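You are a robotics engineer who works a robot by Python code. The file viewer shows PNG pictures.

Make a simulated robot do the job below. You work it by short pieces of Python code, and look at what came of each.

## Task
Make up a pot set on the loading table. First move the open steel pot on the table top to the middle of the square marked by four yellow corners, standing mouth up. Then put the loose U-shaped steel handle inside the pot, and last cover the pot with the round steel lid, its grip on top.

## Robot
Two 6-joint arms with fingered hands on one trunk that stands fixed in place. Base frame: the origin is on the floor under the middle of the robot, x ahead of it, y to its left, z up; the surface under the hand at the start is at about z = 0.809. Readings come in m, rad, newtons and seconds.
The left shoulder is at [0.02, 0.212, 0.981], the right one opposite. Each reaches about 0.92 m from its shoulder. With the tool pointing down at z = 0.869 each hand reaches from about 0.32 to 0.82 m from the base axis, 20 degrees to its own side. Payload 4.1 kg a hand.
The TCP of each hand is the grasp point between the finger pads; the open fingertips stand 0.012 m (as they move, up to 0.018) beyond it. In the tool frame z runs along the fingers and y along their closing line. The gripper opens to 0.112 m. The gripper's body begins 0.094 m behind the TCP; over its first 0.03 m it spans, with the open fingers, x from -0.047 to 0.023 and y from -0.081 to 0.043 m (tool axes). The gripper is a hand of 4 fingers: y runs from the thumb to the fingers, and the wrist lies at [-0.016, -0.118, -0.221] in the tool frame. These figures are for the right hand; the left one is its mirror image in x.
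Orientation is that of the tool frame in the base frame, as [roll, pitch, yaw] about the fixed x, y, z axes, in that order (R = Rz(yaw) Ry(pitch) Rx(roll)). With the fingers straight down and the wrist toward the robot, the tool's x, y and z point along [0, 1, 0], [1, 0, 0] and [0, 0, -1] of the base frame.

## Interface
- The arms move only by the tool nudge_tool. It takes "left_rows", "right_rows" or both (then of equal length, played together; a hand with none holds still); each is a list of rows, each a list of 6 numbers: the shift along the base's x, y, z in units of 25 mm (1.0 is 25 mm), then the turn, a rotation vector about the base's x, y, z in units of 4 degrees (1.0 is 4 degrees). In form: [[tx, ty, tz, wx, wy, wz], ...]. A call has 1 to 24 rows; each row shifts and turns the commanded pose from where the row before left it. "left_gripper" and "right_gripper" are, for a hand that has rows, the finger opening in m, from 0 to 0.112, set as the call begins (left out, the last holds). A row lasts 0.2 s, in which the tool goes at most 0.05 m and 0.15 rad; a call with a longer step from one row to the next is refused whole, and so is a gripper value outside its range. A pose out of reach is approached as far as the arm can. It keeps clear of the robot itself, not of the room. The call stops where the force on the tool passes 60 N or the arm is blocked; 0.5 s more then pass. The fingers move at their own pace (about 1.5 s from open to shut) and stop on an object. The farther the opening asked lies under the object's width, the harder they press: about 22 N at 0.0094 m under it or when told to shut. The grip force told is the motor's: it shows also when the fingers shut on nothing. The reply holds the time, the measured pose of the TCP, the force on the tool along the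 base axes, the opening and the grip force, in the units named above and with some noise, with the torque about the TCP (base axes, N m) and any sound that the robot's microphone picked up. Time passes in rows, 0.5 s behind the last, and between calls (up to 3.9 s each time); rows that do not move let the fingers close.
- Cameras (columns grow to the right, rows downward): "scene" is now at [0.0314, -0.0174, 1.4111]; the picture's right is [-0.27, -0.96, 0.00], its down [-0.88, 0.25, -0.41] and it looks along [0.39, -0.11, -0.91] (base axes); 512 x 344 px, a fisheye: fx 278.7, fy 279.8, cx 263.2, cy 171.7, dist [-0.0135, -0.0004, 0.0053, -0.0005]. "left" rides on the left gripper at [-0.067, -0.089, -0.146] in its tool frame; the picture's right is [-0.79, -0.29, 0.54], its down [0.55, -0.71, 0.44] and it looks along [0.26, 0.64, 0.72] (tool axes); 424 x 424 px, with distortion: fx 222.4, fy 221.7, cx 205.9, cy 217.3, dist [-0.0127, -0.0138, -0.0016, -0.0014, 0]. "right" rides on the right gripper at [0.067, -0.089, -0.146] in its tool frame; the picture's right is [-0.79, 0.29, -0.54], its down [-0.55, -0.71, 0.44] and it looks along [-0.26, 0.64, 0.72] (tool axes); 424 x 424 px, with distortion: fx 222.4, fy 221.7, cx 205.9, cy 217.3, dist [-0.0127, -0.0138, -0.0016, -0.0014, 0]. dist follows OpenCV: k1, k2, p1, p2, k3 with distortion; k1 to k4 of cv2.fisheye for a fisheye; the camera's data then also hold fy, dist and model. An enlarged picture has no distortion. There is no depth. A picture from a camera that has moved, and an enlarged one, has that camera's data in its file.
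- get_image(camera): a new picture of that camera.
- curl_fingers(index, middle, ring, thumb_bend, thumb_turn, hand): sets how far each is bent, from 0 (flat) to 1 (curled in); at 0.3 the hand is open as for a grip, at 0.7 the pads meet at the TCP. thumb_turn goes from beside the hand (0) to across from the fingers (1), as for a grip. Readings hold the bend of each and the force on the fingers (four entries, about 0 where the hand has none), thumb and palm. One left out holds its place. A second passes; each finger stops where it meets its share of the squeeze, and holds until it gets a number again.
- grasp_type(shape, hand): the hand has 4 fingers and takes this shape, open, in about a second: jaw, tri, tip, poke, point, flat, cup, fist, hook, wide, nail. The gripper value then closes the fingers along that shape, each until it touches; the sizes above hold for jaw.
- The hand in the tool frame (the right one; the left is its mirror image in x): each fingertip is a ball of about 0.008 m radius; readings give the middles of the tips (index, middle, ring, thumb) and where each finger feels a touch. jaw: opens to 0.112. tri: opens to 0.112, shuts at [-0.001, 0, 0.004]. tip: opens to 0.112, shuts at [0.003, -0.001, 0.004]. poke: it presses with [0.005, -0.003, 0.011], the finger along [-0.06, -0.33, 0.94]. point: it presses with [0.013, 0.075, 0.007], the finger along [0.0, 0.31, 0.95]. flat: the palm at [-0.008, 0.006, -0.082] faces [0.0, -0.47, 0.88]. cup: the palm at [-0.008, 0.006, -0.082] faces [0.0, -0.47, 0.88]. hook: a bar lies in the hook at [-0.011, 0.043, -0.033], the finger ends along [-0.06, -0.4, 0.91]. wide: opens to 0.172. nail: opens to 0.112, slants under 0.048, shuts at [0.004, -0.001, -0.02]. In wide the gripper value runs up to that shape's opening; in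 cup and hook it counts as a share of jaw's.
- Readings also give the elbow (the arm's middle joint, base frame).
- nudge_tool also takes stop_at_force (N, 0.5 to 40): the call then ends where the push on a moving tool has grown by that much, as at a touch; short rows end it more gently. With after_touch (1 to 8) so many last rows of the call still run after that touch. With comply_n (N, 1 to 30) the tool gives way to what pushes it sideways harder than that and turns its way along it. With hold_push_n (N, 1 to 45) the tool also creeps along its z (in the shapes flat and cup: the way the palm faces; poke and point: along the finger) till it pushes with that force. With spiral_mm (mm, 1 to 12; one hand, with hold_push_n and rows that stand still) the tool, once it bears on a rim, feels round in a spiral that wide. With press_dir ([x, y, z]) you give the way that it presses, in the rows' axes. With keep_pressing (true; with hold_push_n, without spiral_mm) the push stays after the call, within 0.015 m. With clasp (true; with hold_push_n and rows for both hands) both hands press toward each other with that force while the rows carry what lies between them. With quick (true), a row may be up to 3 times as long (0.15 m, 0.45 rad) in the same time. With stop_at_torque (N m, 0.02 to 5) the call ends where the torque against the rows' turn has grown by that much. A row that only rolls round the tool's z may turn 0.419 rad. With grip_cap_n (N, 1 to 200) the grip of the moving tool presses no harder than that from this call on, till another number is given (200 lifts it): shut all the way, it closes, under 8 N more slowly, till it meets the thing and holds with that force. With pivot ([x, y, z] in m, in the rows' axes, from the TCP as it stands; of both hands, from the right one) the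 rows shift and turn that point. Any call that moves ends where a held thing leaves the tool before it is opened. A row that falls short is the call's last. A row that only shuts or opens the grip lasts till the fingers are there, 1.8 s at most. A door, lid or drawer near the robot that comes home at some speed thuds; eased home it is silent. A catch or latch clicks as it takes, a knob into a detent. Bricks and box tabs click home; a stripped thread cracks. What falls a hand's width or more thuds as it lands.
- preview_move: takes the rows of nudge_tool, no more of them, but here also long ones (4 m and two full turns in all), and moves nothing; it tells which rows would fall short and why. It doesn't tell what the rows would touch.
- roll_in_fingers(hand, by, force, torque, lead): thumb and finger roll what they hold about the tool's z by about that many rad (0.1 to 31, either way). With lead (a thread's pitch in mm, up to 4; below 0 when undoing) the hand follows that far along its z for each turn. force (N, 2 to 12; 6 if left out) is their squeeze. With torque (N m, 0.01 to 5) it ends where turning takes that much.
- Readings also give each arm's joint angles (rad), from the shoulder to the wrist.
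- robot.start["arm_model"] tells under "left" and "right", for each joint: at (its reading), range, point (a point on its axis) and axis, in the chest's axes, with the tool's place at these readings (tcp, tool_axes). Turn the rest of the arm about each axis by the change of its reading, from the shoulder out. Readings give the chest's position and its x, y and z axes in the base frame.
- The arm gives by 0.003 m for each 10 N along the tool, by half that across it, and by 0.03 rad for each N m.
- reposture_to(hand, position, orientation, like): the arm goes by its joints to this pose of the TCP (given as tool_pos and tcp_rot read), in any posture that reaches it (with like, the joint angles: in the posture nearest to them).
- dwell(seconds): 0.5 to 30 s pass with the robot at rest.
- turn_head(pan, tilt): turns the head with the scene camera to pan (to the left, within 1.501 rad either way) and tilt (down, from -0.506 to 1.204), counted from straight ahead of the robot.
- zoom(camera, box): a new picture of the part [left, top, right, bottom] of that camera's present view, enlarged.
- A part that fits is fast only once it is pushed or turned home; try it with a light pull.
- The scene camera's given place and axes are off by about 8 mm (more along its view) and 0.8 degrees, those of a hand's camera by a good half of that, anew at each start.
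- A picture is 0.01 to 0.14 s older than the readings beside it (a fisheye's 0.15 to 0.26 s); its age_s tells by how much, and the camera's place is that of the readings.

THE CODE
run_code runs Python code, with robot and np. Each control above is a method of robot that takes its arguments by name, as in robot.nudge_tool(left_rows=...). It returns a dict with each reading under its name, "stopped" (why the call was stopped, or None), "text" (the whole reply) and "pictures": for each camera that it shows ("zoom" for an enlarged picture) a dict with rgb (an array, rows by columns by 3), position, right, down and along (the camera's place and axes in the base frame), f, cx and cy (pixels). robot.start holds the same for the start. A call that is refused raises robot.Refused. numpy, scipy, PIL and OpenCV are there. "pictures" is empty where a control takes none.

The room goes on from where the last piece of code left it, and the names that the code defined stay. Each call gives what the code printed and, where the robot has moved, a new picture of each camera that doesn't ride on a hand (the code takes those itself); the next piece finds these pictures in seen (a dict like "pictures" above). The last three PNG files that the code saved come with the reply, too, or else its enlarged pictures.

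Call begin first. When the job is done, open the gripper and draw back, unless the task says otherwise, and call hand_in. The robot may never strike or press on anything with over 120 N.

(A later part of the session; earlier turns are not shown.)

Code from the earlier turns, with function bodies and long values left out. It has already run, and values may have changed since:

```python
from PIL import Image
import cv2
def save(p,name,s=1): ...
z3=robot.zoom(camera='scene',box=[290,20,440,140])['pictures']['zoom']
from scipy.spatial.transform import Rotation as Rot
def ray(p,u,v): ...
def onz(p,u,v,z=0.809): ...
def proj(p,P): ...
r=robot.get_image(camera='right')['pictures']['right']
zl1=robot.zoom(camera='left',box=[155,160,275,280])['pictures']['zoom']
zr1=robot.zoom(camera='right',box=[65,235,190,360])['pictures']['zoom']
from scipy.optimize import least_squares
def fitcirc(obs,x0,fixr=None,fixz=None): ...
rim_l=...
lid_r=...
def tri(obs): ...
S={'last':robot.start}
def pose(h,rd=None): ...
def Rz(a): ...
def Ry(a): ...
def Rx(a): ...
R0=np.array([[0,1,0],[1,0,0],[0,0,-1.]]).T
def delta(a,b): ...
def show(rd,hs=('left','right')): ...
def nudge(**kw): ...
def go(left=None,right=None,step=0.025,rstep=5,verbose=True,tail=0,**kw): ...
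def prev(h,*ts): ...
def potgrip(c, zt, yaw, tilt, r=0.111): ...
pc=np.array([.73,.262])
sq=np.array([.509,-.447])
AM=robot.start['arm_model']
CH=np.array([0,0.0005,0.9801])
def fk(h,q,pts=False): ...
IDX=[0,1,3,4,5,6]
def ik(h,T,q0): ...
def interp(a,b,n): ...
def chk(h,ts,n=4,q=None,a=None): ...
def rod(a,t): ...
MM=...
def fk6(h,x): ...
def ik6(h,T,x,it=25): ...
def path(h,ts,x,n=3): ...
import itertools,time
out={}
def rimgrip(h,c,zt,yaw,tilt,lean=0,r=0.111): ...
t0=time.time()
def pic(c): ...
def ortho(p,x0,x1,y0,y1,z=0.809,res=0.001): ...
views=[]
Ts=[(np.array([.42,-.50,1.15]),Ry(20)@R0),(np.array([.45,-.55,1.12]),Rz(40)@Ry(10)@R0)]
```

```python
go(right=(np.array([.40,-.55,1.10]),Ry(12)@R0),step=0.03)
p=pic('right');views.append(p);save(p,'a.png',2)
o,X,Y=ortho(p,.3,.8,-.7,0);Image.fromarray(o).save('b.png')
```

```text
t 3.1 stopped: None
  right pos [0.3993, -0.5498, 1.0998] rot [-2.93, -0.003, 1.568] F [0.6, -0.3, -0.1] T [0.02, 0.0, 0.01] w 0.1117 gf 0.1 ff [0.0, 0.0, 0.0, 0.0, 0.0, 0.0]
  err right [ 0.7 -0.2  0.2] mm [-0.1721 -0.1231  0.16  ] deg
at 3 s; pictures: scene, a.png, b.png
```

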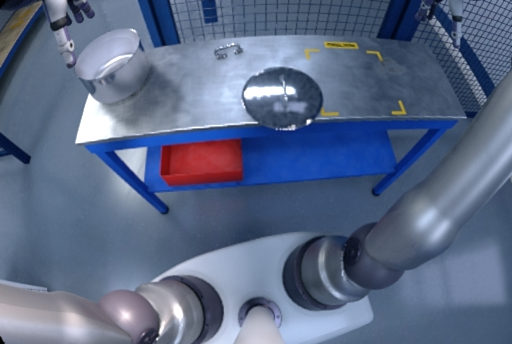

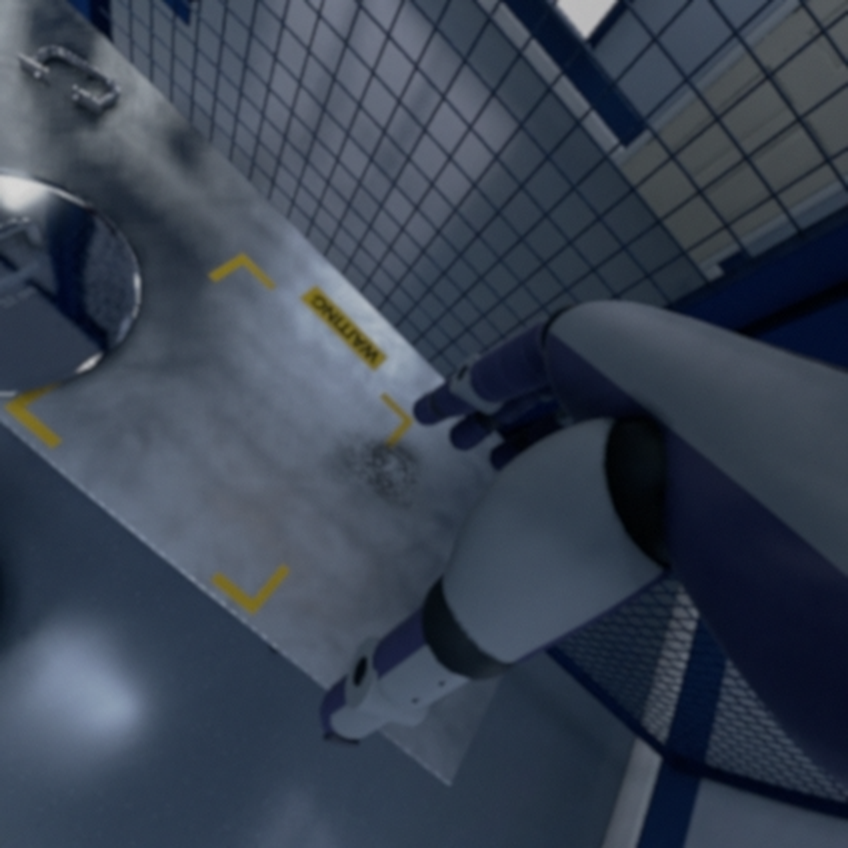

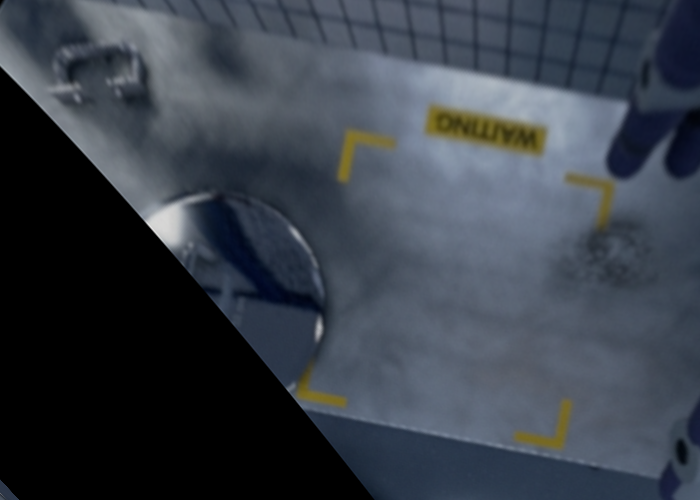

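```python
Ts=[(np.array([.47,-.50,1.02]),Rz(45)@Ry(15)@R0),(np.array([.42,-.45,1.05]),Rz(-40)@Ry(15)@R0),(np.array([.48,-.28,1.08]),Rz(10)@Ry(10)@R0)]
chk('right',Ts)
ims=[]
for T in Ts:
    go(right=T,step=0.03,rstep=6)
    p=pic('right');views.append(p);ims.append(p['rgb'])
Image.fromarray(np.hstack(ims)).save('a.png')
```

```text
right [ 0.47 -0.5   1.02] q [ 0.35  0.46  1.    0.03  1.41 -1.19] err 0.000 elbow [ 0.21 -0.38  1.26] wrist [ 0.44 -0.55  1.26]
    right [ 0.42 -0.45  1.05] q [ 0.12  0.08  1.75 -0.64  1.    0.79] err 0.000 elbow [ 0.08 -0.35  1.32] wrist [ 0.37 -0.43  1.29]
    right [ 0.48 -0.28  1.08] q [-0.21  0.16  1.66 -0.41  0.94  0.13] err 0.000 elbow [ 0.11 -0.32  1.33] wrist [ 0.41 -0.31  1.32]
t 5.1 stopped: None
  right pos [0.468, -0.5016, 1.0212] rot [-2.884, 0.005, 2.361] F [-0.1, -1.1, 0.4] T [0.02, 0.01, 0.01] w 0.1117 gf 0.1 ff [0.1, 0.0, 0.0, 0.0, 0.0, 0.0]
  err right [ 2.   1.6 -1.2] mm [ 0.0312  0.3731 -0.2759] deg
t 8.6 stopped: None
  right pos [0.4207, -0.4496, 1.0486] rot [-2.877, -0.003, 0.87] F [-0.1, 0.0, 0.2] T [0.03, 0.01, -0.02] w 0.1117 gf 0.1 ff [0.1, 0.0, 0.0, 0.1, 0.1, 0.0]
  err right [-0.7 -0.4  1.4] mm [-0.2346 -0.0118  0.1524] deg
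t 10.9 stopped: None
  right pos [0.4806, -0.2804, 1.0802] rot [-2.971, 0.005, 1.748] F [0.0, -0.1, -0.7] T [-0.03, 0.0, -0.01] w 0.1117 gf 0.1 ff [0.0, 0.0, 0.1, 0.0, 0.0, 0.0]
  err right [-0.6  0.4 -0.2] mm [ 0.2426  0.2724 -0.1536] deg
at 11 s; pictures: scene, a.png
```

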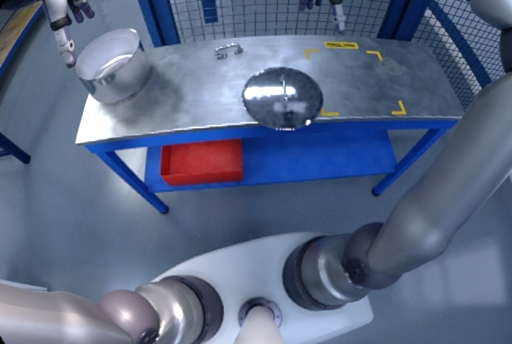

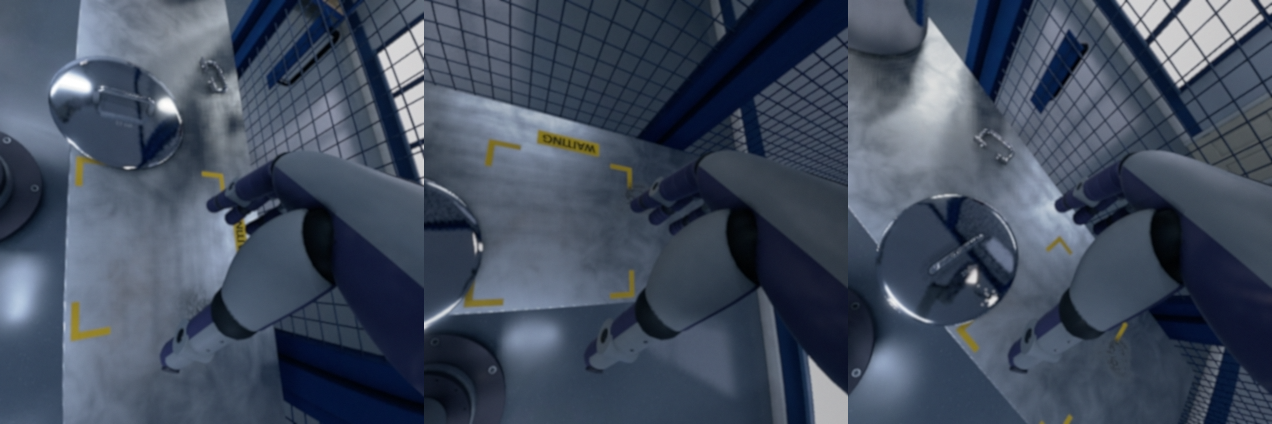

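```python
C0=np.array([[.669,-.345],[.617,-.609],[.351,-.557],[.402,-.293]])
ex=np.array([.981,-.193]);ey=np.array([.193,.981])
sg=[(-1,-1),(-1,1),(1,1),(1,-1)]
def yel(rgb):
    a=rgb.astype(np.float32); return ((a[...,0]+a[...,1])/2-a[...,2])/(a.sum(-1)/3+20)
def findL(p,k,cguess=None):
    c=C0[k] if cguess is None else cguess
    n=180;res=.0005
    a=(np.arange(n)-40)*res
    A,B=np.meshgrid(a,a,indexing='ij')
    W=c+A[...,None]*ex*sg[k][0]+B[...,None]*ey*sg[k][1]
    uv=proj(p,np.c_[W.reshape(-1,2),np.full(n*n,.809)]).reshape(n,n,2).astype(np.float32)
    im=cv2.remap(p['rgb'],uv[...,0],uv[...,1],cv2.INTER_CUBIC)
    y=yel(im)
    T=np.zeros((120,120),np.float32);T[10:30,10:110]=1;T[10:110,10:30]=1;T=cv2.GaussianBlur(T,(0,0),2.5)
    m=cv2.matchTemplate(y,T,cv2.TM_CCOEFF_NORMED);i,j=np.unravel_index(m.argmax(),m.shape)
    w=W[i+10,j+10]
    return w,m.max(),im
sc0=robot.start['pictures']['scene']
allv=[r]+views+[z3]
obs=[];rows=[]
for vi,p in enumerate(allv):
    row=[]
    for k in range(4):
        w,s,im=findL(p,k);row.append(im)
        print(vi,k,w,round(float(s),2))
        if s>.8: obs.append((vi,k,proj(p,[*w,.809])[0]))
    rows.append(np.vstack(row))
Image.fromarray(np.hstack(rows)).save('a.png')
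```

```text
0 0 [ 0.6692 -0.3517] 0.92
0 1 [ 0.6296 -0.6227] 0.16
0 2 [ 0.3494 -0.5653] 0.93
0 3 [ 0.4015 -0.298 ] 0.72
1 0 [ 0.6702 -0.3468] 0.95
1 1 [ 0.6179 -0.6148] 0.95
1 2 [ 0.3505 -0.562 ] 0.98
1 3 [ 0.4023 -0.2966] 0.84
2 0 [ 0.6702 -0.3442] 0.8
2 1 [ 0.6288 -0.6266] 0.1
2 2 [ 0.3486 -0.5616] 0.99
2 3 [ 0.4012 -0.2944] 0.84
3 0 [ 0.6714 -0.3485] 0.97
3 1 [ 0.6195 -0.6171] 0.94
3 2 [ 0.3512 -0.5637] 0.98
3 3 [ 0.4026 -0.2977] 0.77
4 0 [ 0.6686 -0.3495] 0.96
4 1 [ 0.6154 -0.6173] 0.62
4 2 [ 0.3513 -0.5632] 0.65
4 3 [ 0.4004 -0.2983] 0.7
5 0 [ 0.6689 -0.3378] 0.99
5 1 [ 0.6169 -0.5993] 0.98
5 2 [ 0.3527 -0.5482] 0.99
5 3 [ 0.4035 -0.2882] 0.62
at 11 s; pictures: a.png
```

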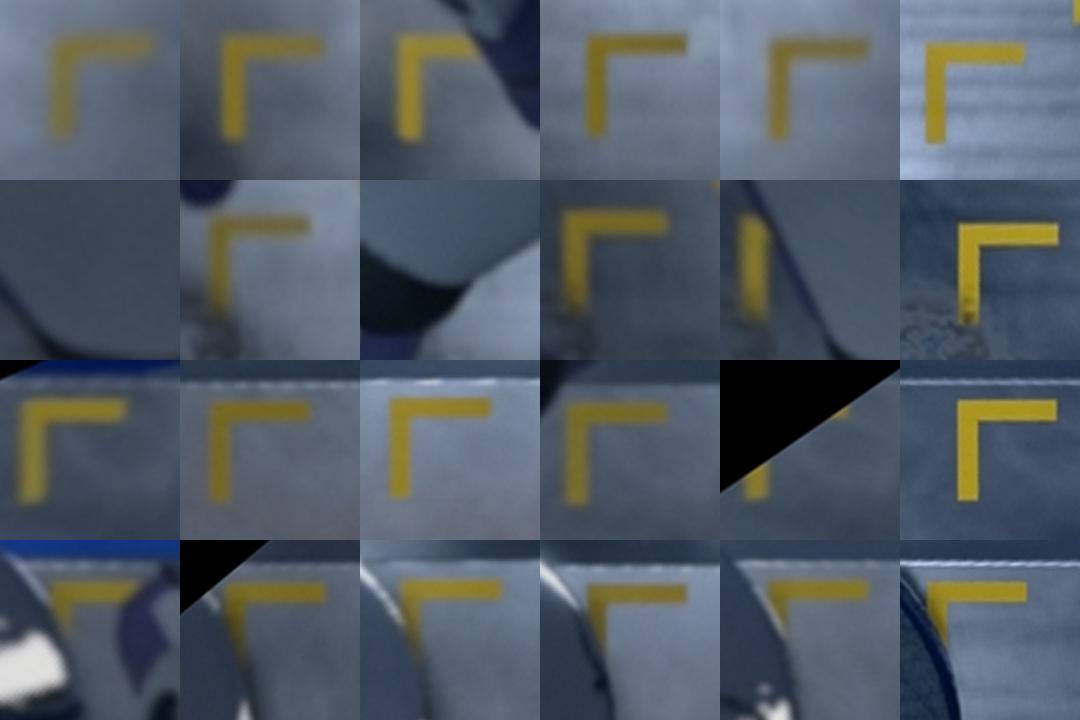

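```python
obs=[]
for vi,p in enumerate(allv[:5]):
    for k in range(4):
        w,s,im=findL(p,k)
        if s>.68: obs.append((vi,k,proj(p,[*w,.809])[0]))
def corr(p,x):
    B=np.array([p['right'],p['down'],p['along']]).T
    B2=B@Rot.from_rotvec(x[3:6]).as_matrix()
    q=dict(p);q['position']=np.array(p['position'])+B@x[:3];q['right'],q['down'],q['along']=B2.T
    return q
def sqc(x):
    cx,cy,a,s,z=x
    e1=np.array([np.cos(a),np.sin(a)]);e2=np.array([-np.sin(a),np.cos(a)])
    return np.array([[*(np.array([cx,cy])-s/2*(e1*g[0]+e2*g[1])),z] for g in sg])
def resid(x):
    C=sqc(x[6:]);o=[]
    for vi,k,uv in obs: o+=list((proj(corr(allv[vi],x[:6]),C[k])[0]-uv)/0.4)
    return np.r_[o,x[:3]/.003,x[3:6]/.006,(x[10]-.809)/.002]
s=least_squares(resid,np.r_[np.zeros(6),.51,-.455,-.19,.27,.809],x_scale=.01)
print(s.x,np.std(s.fun),np.sqrt(np.diag(np.linalg.inv(s.jac.T@s.jac))))
XR=s.x[:6];SQ=sqc(s.x[6:]);sq=s.x[6:8];print(SQ)
print('lid',fitcirc([(corr(zr1,XR),lid_r)],[.49,-.2,.82,.11],fixz=.815))
zz=robot.zoom(camera='right',box=[20,180,180,340])['pictures']['zoom'];save(zz,'a.png',2)
Image.fromarray(views[1]['rgb'][40:190,35:245]).resize((1260,900),Image.LANCZOS).save('b.png')
```

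```text
[ 0.001   0.0019  0.0046 -0.0015 -0.0054 -0.0023  0.5078 -0.4564 -0.1887
  0.2692  0.8094] 0.802246729335564 [0.0012 0.0009 0.0015 0.002  0.0023 0.0017 0.0004 0.0004 0.0018 0.0005
 0.0016]
[[ 0.6652 -0.3494  0.8094]
 [ 0.6147 -0.6138  0.8094]
 [ 0.3503 -0.5633  0.8094]
 [ 0.4008 -0.2989  0.8094]]
lid (array([ 0.4888, -0.2175,  0.815 ,  0.1131]), np.float64(0.0006760649560379814))
at 11 s; pictures: a.png, b.png
```

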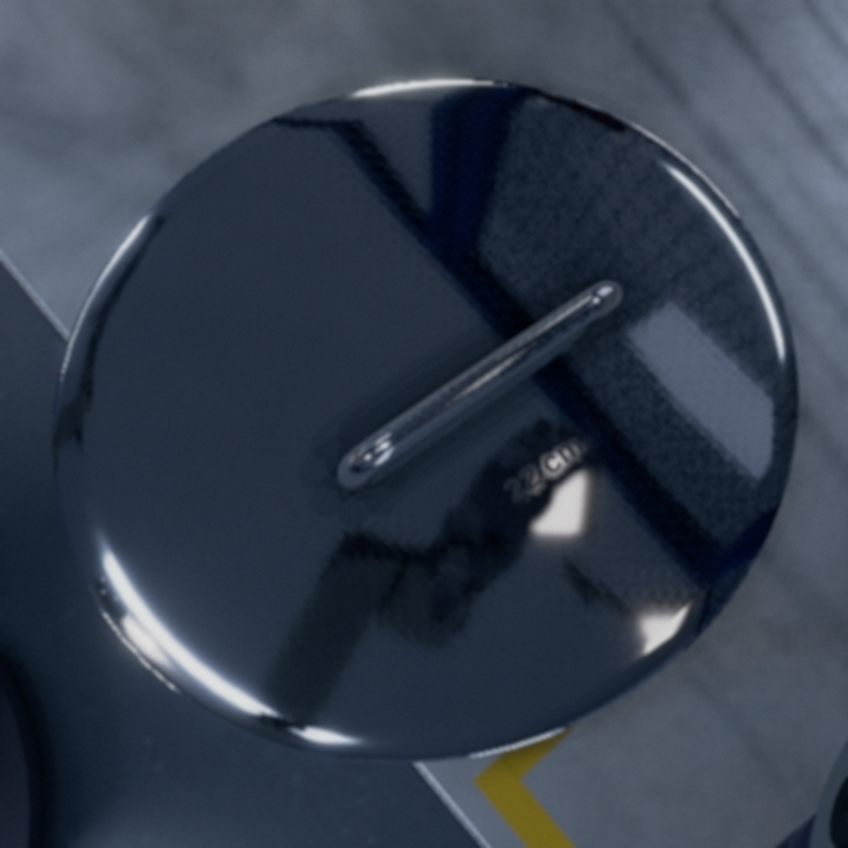

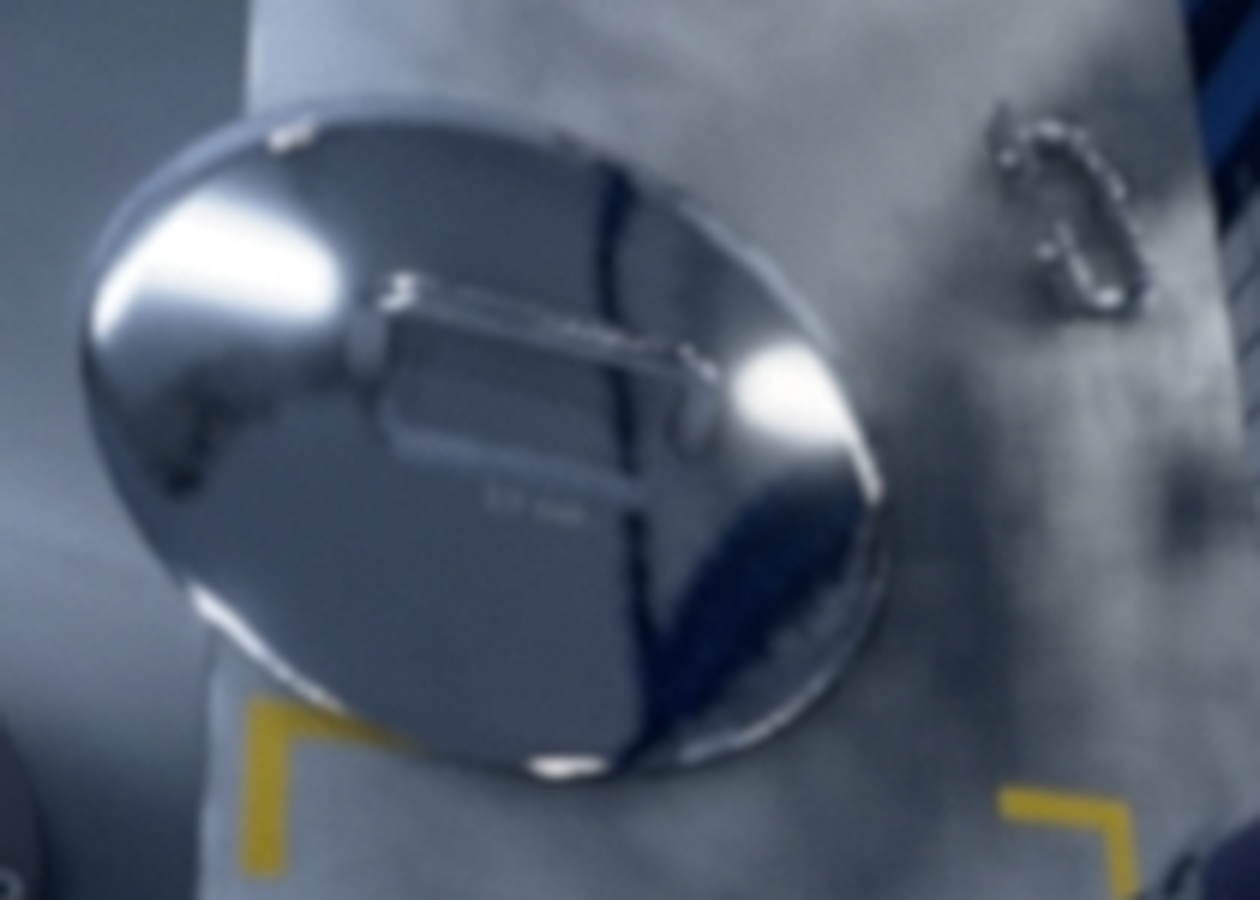

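```python
pc=np.array([.730,.259])
def back(T,d): return (T[0]-T[1][:,2]*d,T[1])
def carry(T,c0,c,dy,dz):
    Y=Rz(dy);v=T[0]-np.array([*c0,0]);return (Y@v+np.array([c[0],c[1],dz]),Y@T[1])
def x6(h): return np.array(S['last'][h+'_joint angles'])[IDX]
for h,a,tl,ln in (('left',10,33,10),('left',7,35,10),('left',10,35,8),('right',-10,33,0),('right',-7,35,0),('right',-10,35,0),('right',-8,37,-4)):
  for dy in (-8,-15):
    G=rimgrip(h,pc,.905,a,tl,ln)
    ts=[pose(h),back(G,.14),G,carry(G,pc,pc,0,.075),carry(G,pc,(pc+sq)/2,dy/2,.075),carry(G,pc,sq,dy,.075),carry(G,pc,sq,dy,0),back(carry(G,pc,sq,dy,0),.12)]
    X,e=path(h,ts,x6(h),n=5)
    rg=MM[h]['rg']; mg=np.minimum(X-rg[:,0],rg[:,1]-X).min(0)
    print(h,a,tl,ln,dy,'e %.4f q5min %.2f q3min %.2f marg %.2f'%(e,np.abs(X[:,4]).min(),X[:,2].min(),mg[[0,1,3,4,5]].min()),np.round(X[::5,4],2))
```

```text
left 10 33 10 -8 e 0.0002 q5min 0.33 q3min 0.71 marg 0.85 [1.14 0.84 0.84 1.04 0.35 0.72 0.49 0.75]
left 10 33 10 -15 e 0.0002 q5min 0.37 q3min 0.71 marg 0.84 [1.14 0.84 0.84 1.04 0.4  0.74 0.48 0.69]
left 7 35 10 -8 e 0.0002 q5min 0.29 q3min 0.67 marg 0.86 [1.14 0.84 0.87 1.07 0.32 0.66 0.43 0.66]
left 7 35 10 -15 e 0.0002 q5min 0.35 q3min 0.67 marg 0.85 [1.14 0.84 0.87 1.07 0.38 0.68 0.43 0.6 ]
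left 10 35 8 -8 e 0.0002 q5min 0.23 q3min 0.76 marg 0.86 [1.14 0.81 0.82 1.   0.26 0.6  0.4  0.62]
left 10 35 8 -15 e 0.0002 q5min 0.29 q3min 0.76 marg 0.86 [1.14 0.81 0.82 1.   0.33 0.61 0.37 0.55]
right -10 33 0 -8 e 0.0001 q5min 0.38 q3min 0.57 marg 0.45 [0.93 0.53 0.49 0.75 0.48 1.23 1.1  1.23]
right -10 33 0 -15 e 0.0002 q5min 0.32 q3min 0.57 marg 0.47 [0.93 0.53 0.49 0.75 0.39 1.07 0.95 1.07]
right -7 35 0 -8 e 0.0002 q5min 0.40 q3min 0.55 marg 0.39 [0.93 0.48 0.49 0.75 0.51 1.27 1.14 1.27]
right -7 35 0 -15 e 0.0001 q5min 0.34 q3min 0.55 marg 0.40 [0.93 0.48 0.49 0.75 0.42 1.11 0.99 1.11]
right -10 35 0 -8 e 0.0002 q5min 0.32 q3min 0.70 marg 0.40 [0.93 0.44 0.41 0.65 0.43 1.2  1.08 1.2 ]
right -10 35 0 -15 e 0.0002 q5min 0.26 q3min 0.70 marg 0.41 [0.93 0.44 0.41 0.65 0.34 1.04 0.93 1.05]
right -8 37 -4 -8 e 0.0002 q5min 0.27 q3min 0.74 marg 0.33 [0.93 0.33 0.38 0.58 0.53 1.32 1.2  1.34]
right -8 37 -4 -15 e 0.0002 q5min 0.27 q3min 0.74 marg 0.32 [0.93 0.33 0.38 0.58 0.44 1.16 1.06 1.19]
at 11 s; pictures: none, as the robot has not moved
```

```python
GL=rimgrip('left',pc,.905,10,33,10);GR=rimgrip('right',pc,.905,-8,34,0)
def off(T,d): return (T[0]+np.array(d),T[1])
PL=off(GL,[-.07,0,.115]);PR=off(GR,[-.07,0,.115])
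print(prev('left',PL,GL));print(prev('right',PR,GR))
go(left=PL,step=0.025,rstep=5,left_gripper=0.06)
go(right=PR,step=0.025,rstep=5,right_gripper=0.06)
pl=pic('left');pr=pic('right');save(pl,'a.png',2);save(pr,'b.png',2)
zs=robot.zoom(camera='scene',box=[30,0,200,130])['pictures']['zoom'];save(zs,'c.png',1.5)
```

```text
every row is in reach
left fingertips at the last pose, as now bent (base frame): [[0.72, 0.308, 0.885], [0.739, 0.31, 0.898], [0.756, 0.312, 0.914], [0.695, 0.43, 0.912]]
every row is in reach
right fingertips at the last pose, as now bent (base frame): [[0.716, 0.213, 0.895], [0.736, 0.211, 0.907], [0.752, 0.208, 0.924], [0.707, 0.086, 0.903]]
t 14.8 stopped: None
  left pos [0.6415, 0.3692, 1.0186] rot [-2.966, -0.577, 0.17] F [0.6, 0.5, -0.5] T [-0.07, 0.0, -0.03] w 0.0587 gf 0.1 ff [0.1, 0.0, 0.0, 0.0, 0.0, 0.0]
  err left [-0.7749 -0.8863  1.4   ] mm [-0.0604  0.0501  0.2266] deg
t 19.1 stopped: None
  right pos [0.6449, 0.1509, 1.0188] rot [-3.138, 0.592, 3.001] F [0.1, 0.0, -1.1] T [0.02, -0.02, -0.03] w 0.0598 gf 0.1 ff [0.0, 0.1, 0.1, 0.1, 0.0, 0.0]
  err right [-0.3482 -1.8198  1.2   ] mm [ 0.1578 -0.1039  0.1704] deg
at 19 s; pictures: scene, a.png, b.png, c.png
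```

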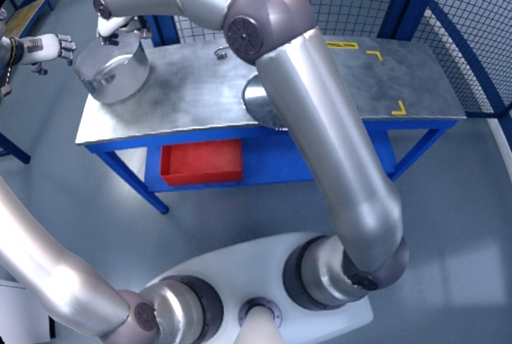

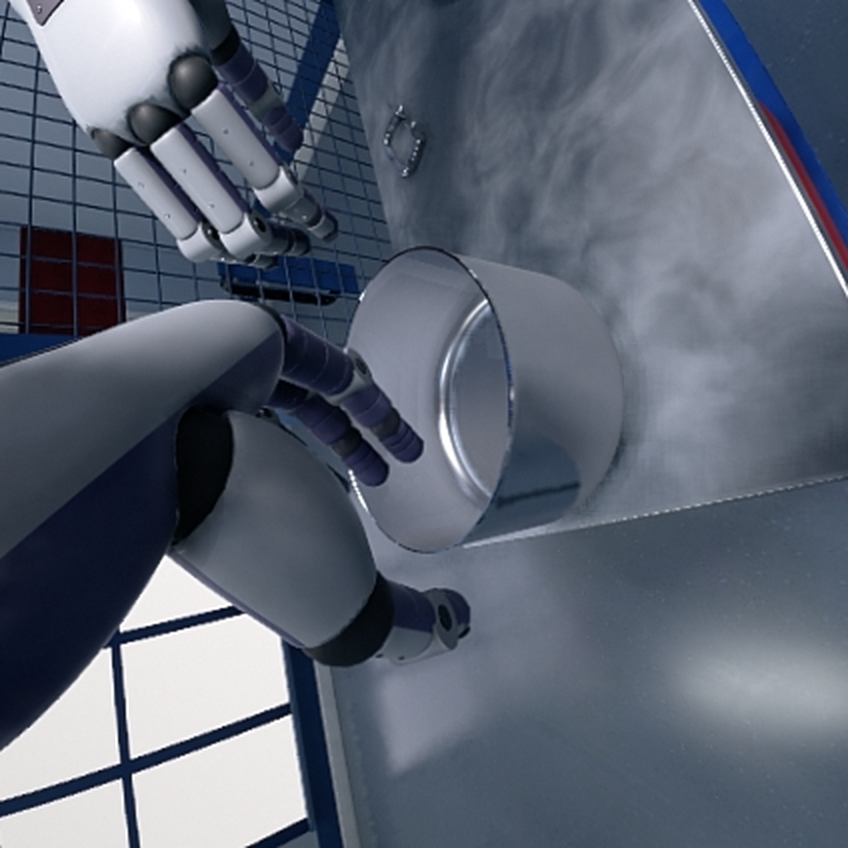

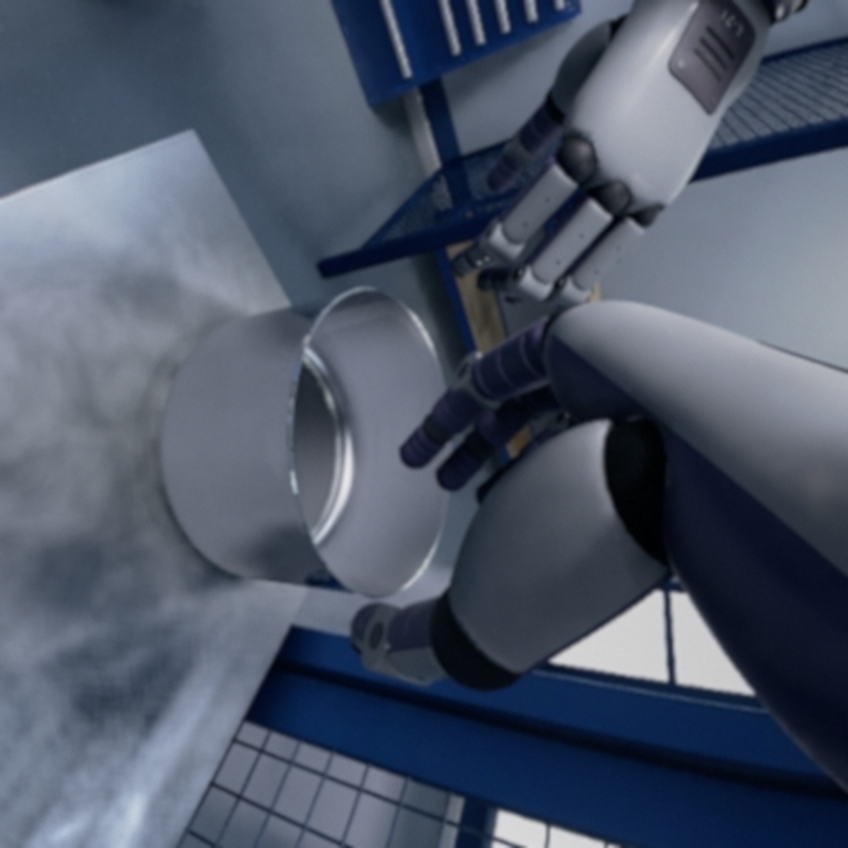

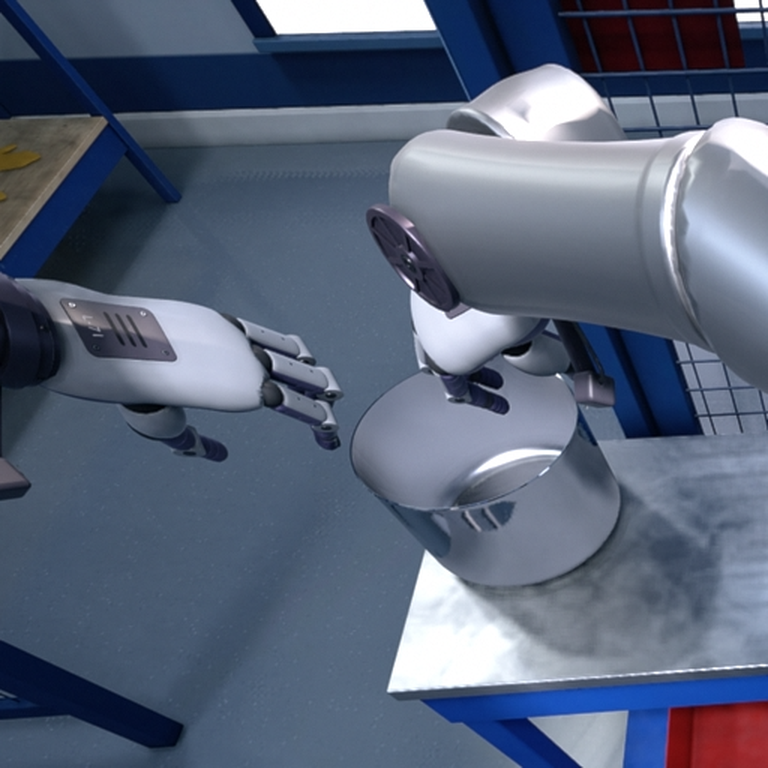

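```python
rl=[np.array(q)/2-.25 for q in [(425,247),(390,260),(360,297),(349,340),(465,265),(495,315),(512,400),(505,465),(478,522),(432,552),(390,538),(360,500)]]
rr=[np.array(q)/2-.25 for q in [(366,288),(330,305),(305,345),(292,410),(296,485),(318,548),(350,588),(380,597),(415,577),(440,530),(410,313),(437,360)]]
print(fitcirc([(pl,rl),(corr(pr,XR),rr)],[.73,.26,.94,.11]))
print(fitcirc([(pl,rl),(pr,rr)],[.73,.26,.94,.11]))
print(fitcirc([(pl,rl)],[.73,.26,.94,.11],fixr=.111))
print(fitcirc([(corr(pr,XR),rr)],[.73,.26,.94,.11],fixr=.111))
print(fitcirc([(pl,rl),(zl1,rim_l)],[.73,.26,.94,.11]))
```

```text
(array([0.7301, 0.2556, 0.9373, 0.1108]), np.float64(0.00169837227533351))
(array([0.7281, 0.2567, 0.9386, 0.111 ]), np.float64(0.0013586734419996512))
(array([0.7279, 0.2564, 0.9381, 0.111 ]), np.float64(0.0016291030070312521))
(array([0.7332, 0.257 , 0.9358, 0.111 ]), np.float64(0.0005555763565853021))
(array([0.7277, 0.259 , 0.9406, 0.11  ]), np.float64(0.0023280117496636697))
at 19 s; pictures: none, as the robot has not moved
```

```python
pc=np.array([.731,.257])
GL=rimgrip('left',pc,.903,10,33,10,r=.110);GR=rimgrip('right',pc,.903,-8,34,0,r=.110)
go(left=off(GL,[-.02,0,.065]),right=off(GR,[-.02,0,.065]),step=0.012)
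go(left=GL,right=GR,step=0.005,stop_at_force=4)
pl=pic('left');pr=pic('right');save(pl,'a.png',2);save(pr,'b.png',2)
zs=robot.zoom(camera='scene',box=[30,0,200,130])['pictures']['zoom'];save(zs,'c.png',1.5)
```

```text
t 20.7 stopped: None
  left pos [0.6896, 0.3644, 0.9671] rot [-2.968, -0.575, 0.175] F [0.4, -0.1, -0.1] T [0.02, 0.03, -0.01] w 0.0587 gf 0.0 ff [0.1, 0.0, 0.1, 0.1, 0.0, 0.1]
  right pos [0.6956, 0.1464, 0.968] rot [-3.138, 0.591, 2.998] F [0.1, 0.6, 0.2] T [0.0, 0.0, -0.02] w 0.0598 gf 0.2 ff [0.0, 0.1, 0.0, 0.1, 0.0, 0.0]
  err left [2.2987 0.9289 0.9   ] mm [ 0.0541 -0.0462  0.0026] deg
  err right [0.091  1.6705 0.    ] mm [ 0.1496 -0.1609  0.3422] deg
t 23.9 stopped: None
  left pos [0.7137, 0.3664, 0.9039] rot [-2.968, -0.578, 0.176] F [-0.5, 0.8, 1.0] T [0.03, 0.05, -0.05] w 0.0587 gf 0.0 ff [0.0, 0.0, 0.0, 0.1, 0.0, 0.0]
  right pos [0.7164, 0.1472, 0.9033] rot [3.133, 0.592, 2.998] F [0.6, -0.1, 0.3] T [0.01, 0.02, -0.01] w 0.0598 gf 0.1 ff [0.1, 0.0, 0.0, 0.1, 0.0, 0.0]
  err left [-1.8013 -1.0711 -0.9   ] mm [ 0.0241  0.123  -0.0547] deg
  err right [-0.709   0.8705 -0.3   ] mm [-0.4157 -0.0225 -0.0478] deg
at 24 s; pictures: scene, a.png, b.png, c.png
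```

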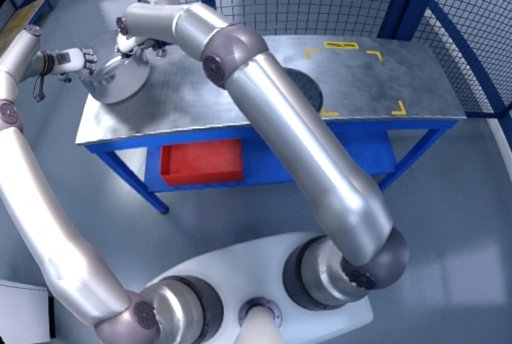

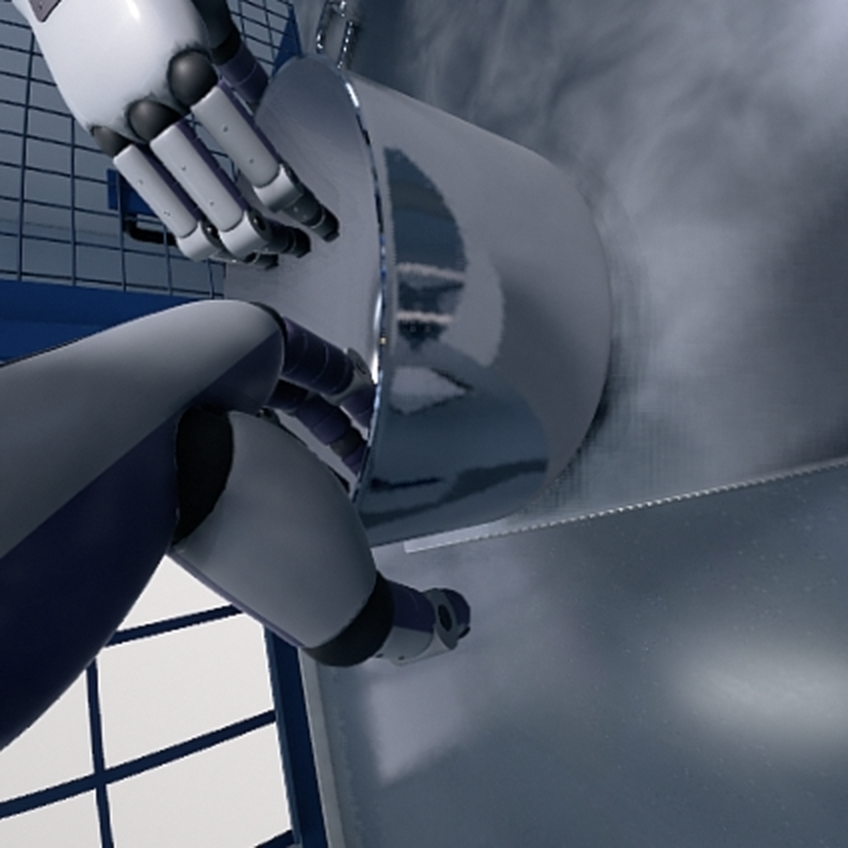

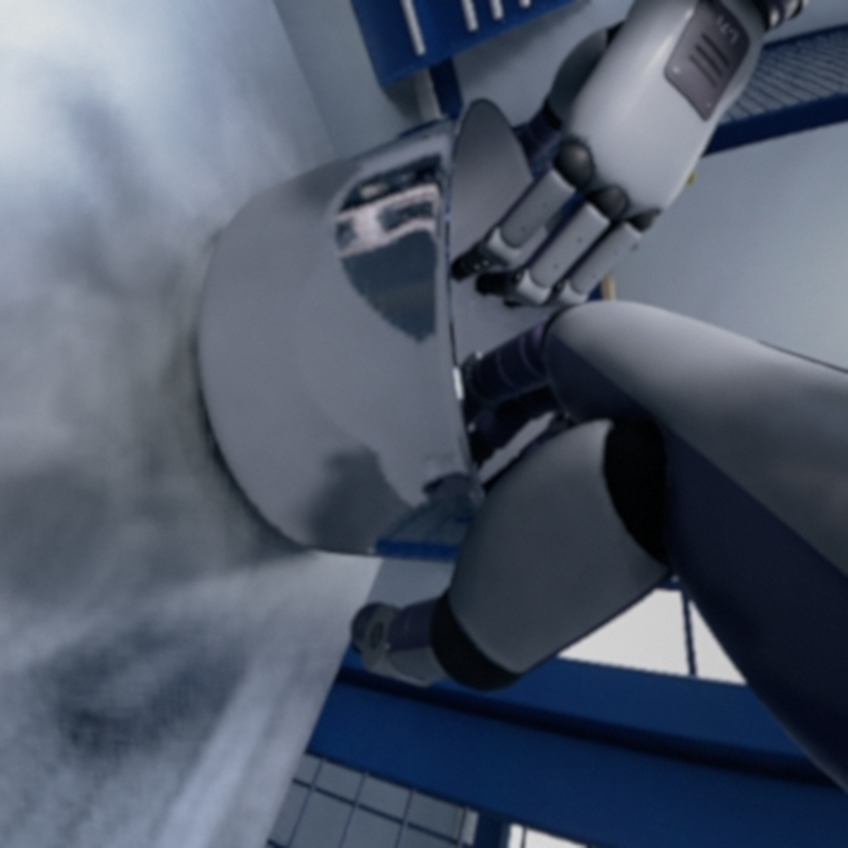

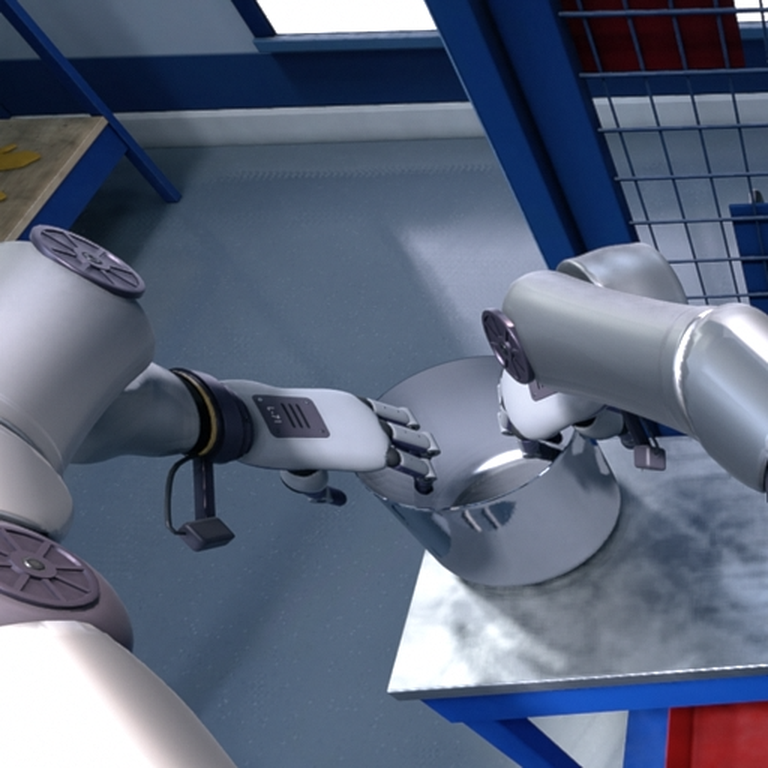

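```python
Z=[[0]*6]
rd=nudge(left_rows=Z*4,right_rows=Z*4,left_gripper=0.022,right_gripper=0.022);show(rd)
rd=nudge(left_rows=Z*7,right_rows=Z*7,left_gripper=0.0,right_gripper=0.0);show(rd)
print(rd['text'])
pl=pic('left');pr=pic('right');Image.fromarray(np.hstack([pl['rgb'],pr['rgb']])).resize((1272,636),Image.LANCZOS).save('a.png')
```

```text
t 25.7 stopped: None
  left pos [0.7136, 0.3663, 0.904] rot [-2.968, -0.578, 0.174] F [-0.6, -0.7, -0.7] T [0.04, -0.02, -0.01] w 0.0206 gf 0.1 ff [0.0, 0.0, 0.0, 0.0, 0.0, 0.0]
  right pos [0.7164, 0.1471, 0.9036] rot [3.134, 0.592, 3.002] F [0.3, 0.0, -0.3] T [0.02, -0.01, 0.02] w 0.0228 gf 0.1 ff [0.0, 0.0, 0.0, 0.1, 0.0, 0.0]
t 28.3 stopped: None
  left pos [0.7125, 0.3644, 0.9026] rot [-2.971, -0.577, 0.17] F [0.2, -3.6, 0.4] T [-0.01, 0.03, -0.12] w 0.0 gf 22.4 ff [12.5, 9.0, 1.5, 0.1, 19.0, 0.1]
  right pos [0.7165, 0.1477, 0.9033] rot [3.132, 0.593, 3.003] F [1.8, 3.4, -0.1] T [-0.01, 0.01, 0.07] w 0.0027 gf 22.1 ff [11.9, 5.3, 2.9, 0.0, 17.2, 0.1]
clock: 28.3
left_tool_pos: [0.7125, 0.3644, 0.9026]
left_tcp_rot: [-2.971, -0.577, 0.17]
left_wrist_force: [0.2, -3.6, 0.4]
left_mean force: [0.48, -2.66, 0.4]
left_torque: [-0.01, 0.03, -0.12]
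left_grip_width: 0.0
left_finger_force: 22.4
left_shape: jaw
left_bend: [0.7, 0.69, 0.69, 0.7, 1.0]
left_finger forces: [12.5, 9.0, 1.5, 0.1, 19.0, 0.1]
left_fingertips: [[-0.0079, 0.0066, 0.0047], [0.0107, 0.0093, 0.0035], [0.029, 0.0112, -0.0011], [0.0002, -0.006, 0.0024]]
left_touch: [[-0.0056, 0.0015, 0.0055], [0.0106, 0.0039, 0.0057], [0.0309, 0.0064, 0.0018], [-0.0006, -0.0009, 0.0017]]
left_joint angles: [0.161, 0.841, 0.0, 0.895, 0.241, 0.845, -1.922]
left_elbow: [0.3192, 0.3339, 1.1711]
right_tool_pos: [0.7165, 0.1477, 0.9033]
right_tcp_rot: [3.132, 0.593, 3.003]
right_wrist_force: [1.8, 3.4, -0.1]
right_mean force: [0.39, 2.08, 0.2]
right_torque: [-0.01, 0.01, 0.07]
right_grip_width: 0.0027
right_finger_force: 22.1
right_shape: jaw
right_bend: [0.69, 0.68, 0.66, 0.72, 1.0]
right_finger forces: [11.9, 5.3, 2.9, 0.0, 17.2, 0.1]
right_fingertips: [[0.0074, 0.009, 0.0052], [-0.0108, 0.0106, 0.0031], [-0.0303, 0.0141, -0.0001], [-0.0005, -0.0037, 0.0019]]
right_touch: [[0.0068, 0.0057, 0.0043], [-0.0123, 0.0052, 0.0051], [-0.031, 0.0073, 0.0008], [0.0004, 0.0015, 0.002]]
right_joint angles: [-0.555, 1.204, 0.0, 0.796, -0.072, 0.506, -1.138]
right_elbow: [0.3243, -0.0684, 1.1392]
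left joints allow a turn about the tool's z of: [0.349, -0.698]
right joints allow a turn about the tool's z of: [0.0, -0.175]
chest position: [-0.0, 0.0005, 0.9801]
chest axes: [[1.0, 0.0, 0.0], [0.0, 1.0, 0.0], [0.0, 0.0, 1.0]]
head pan, tilt: [-0.276, 1.152]
at 28 s; pictures: scene, a.png
```

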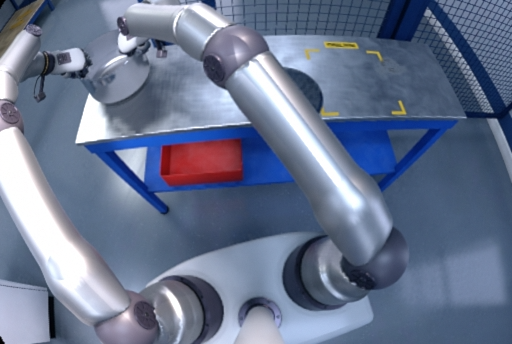

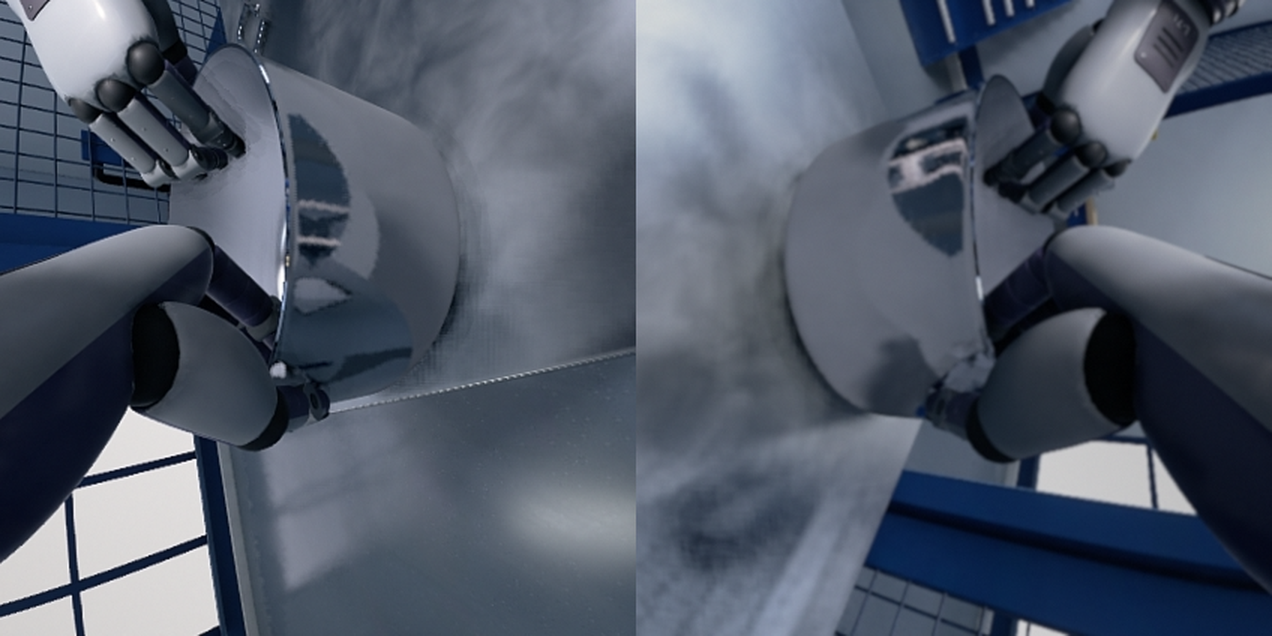

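```python
G0={h:pose(h) for h in ('left','right')};pl0,pr0=pl,pr
rows=[[0,0,.16,0,0,0]]*5+Z*3
rd=nudge(left_rows=rows,right_rows=rows);show(rd);print(rd['left_mean force'],rd['right_mean force'])
pl=pic('left');pr=pic('right');Image.fromarray(np.hstack([pl['rgb'],pr['rgb']])).resize((1272,636),Image.LANCZOS).save('a.png')
```

```text
t 30.2 stopped: None
  left pos [0.7133, 0.364, 0.9207] rot [-2.964, -0.569, 0.17] F [0.1, -3.8, -5.2] T [-0.06, 0.03, -0.1] w 0.0 gf 21.9 ff [12.7, 8.2, 1.3, 0.0, 18.3, 0.1]
  right pos [0.7136, 0.1488, 0.9195] rot [3.137, 0.585, 3.008] F [0.9, 4.3, -5.3] T [-0.01, 0.04, 0.09] w 0.0016 gf 21.2 ff [11.9, 5.0, 2.9, 0.1, 16.5, 0.1]
[0.03, -3.69, -5.4] [0.16, 3.76, -5.78]
at 30 s; pictures: scene, a.png
```

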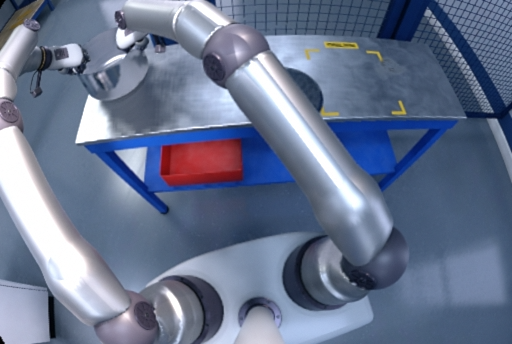

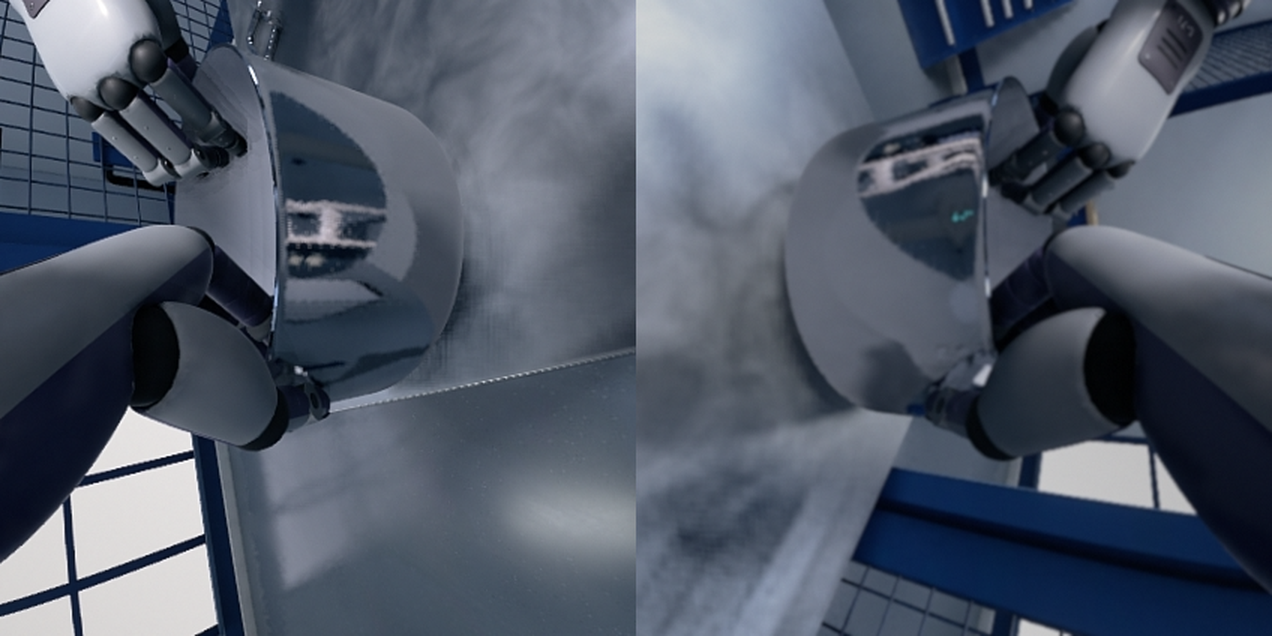

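```python
pl1=pl
rd=robot.dwell(seconds=3);S['last']=rd;show(rd);print(rd['left_mean force'],rd['right_mean force'])
pl=pic('left')
Image.fromarray(np.hstack([q['rgb'][0:300,80:340] for q in (pl0,pl1,pl)])).resize((1560,600),Image.LANCZOS).save('a.png')
zs=robot.zoom(camera='scene',box=[50,10,170,120])['pictures']['zoom'];save(zs,'b.png',1.5)
```

```text
t 33.2 stopped: None
  left pos [0.7132, 0.3638, 0.9206] rot [-2.964, -0.569, 0.17] F [-0.2, -4.0, -5.5] T [-0.06, 0.07, -0.14] w 0.0 gf 21.7 ff [12.3, 9.1, 1.5, 0.1, 18.7, 0.0]
  right pos [0.7137, 0.1489, 0.9195] rot [3.134, 0.584, 3.003] F [0.3, 4.5, -5.0] T [-0.02, 0.05, 0.07] w 0.0023 gf 21.7 ff [12.5, 4.7, 2.6, 0.1, 16.0, 0.0]
[-0.23, -4.06, -5.51] [0.28, 4.01, -5.61]
at 33 s; pictures: scene, a.png, b.png
```

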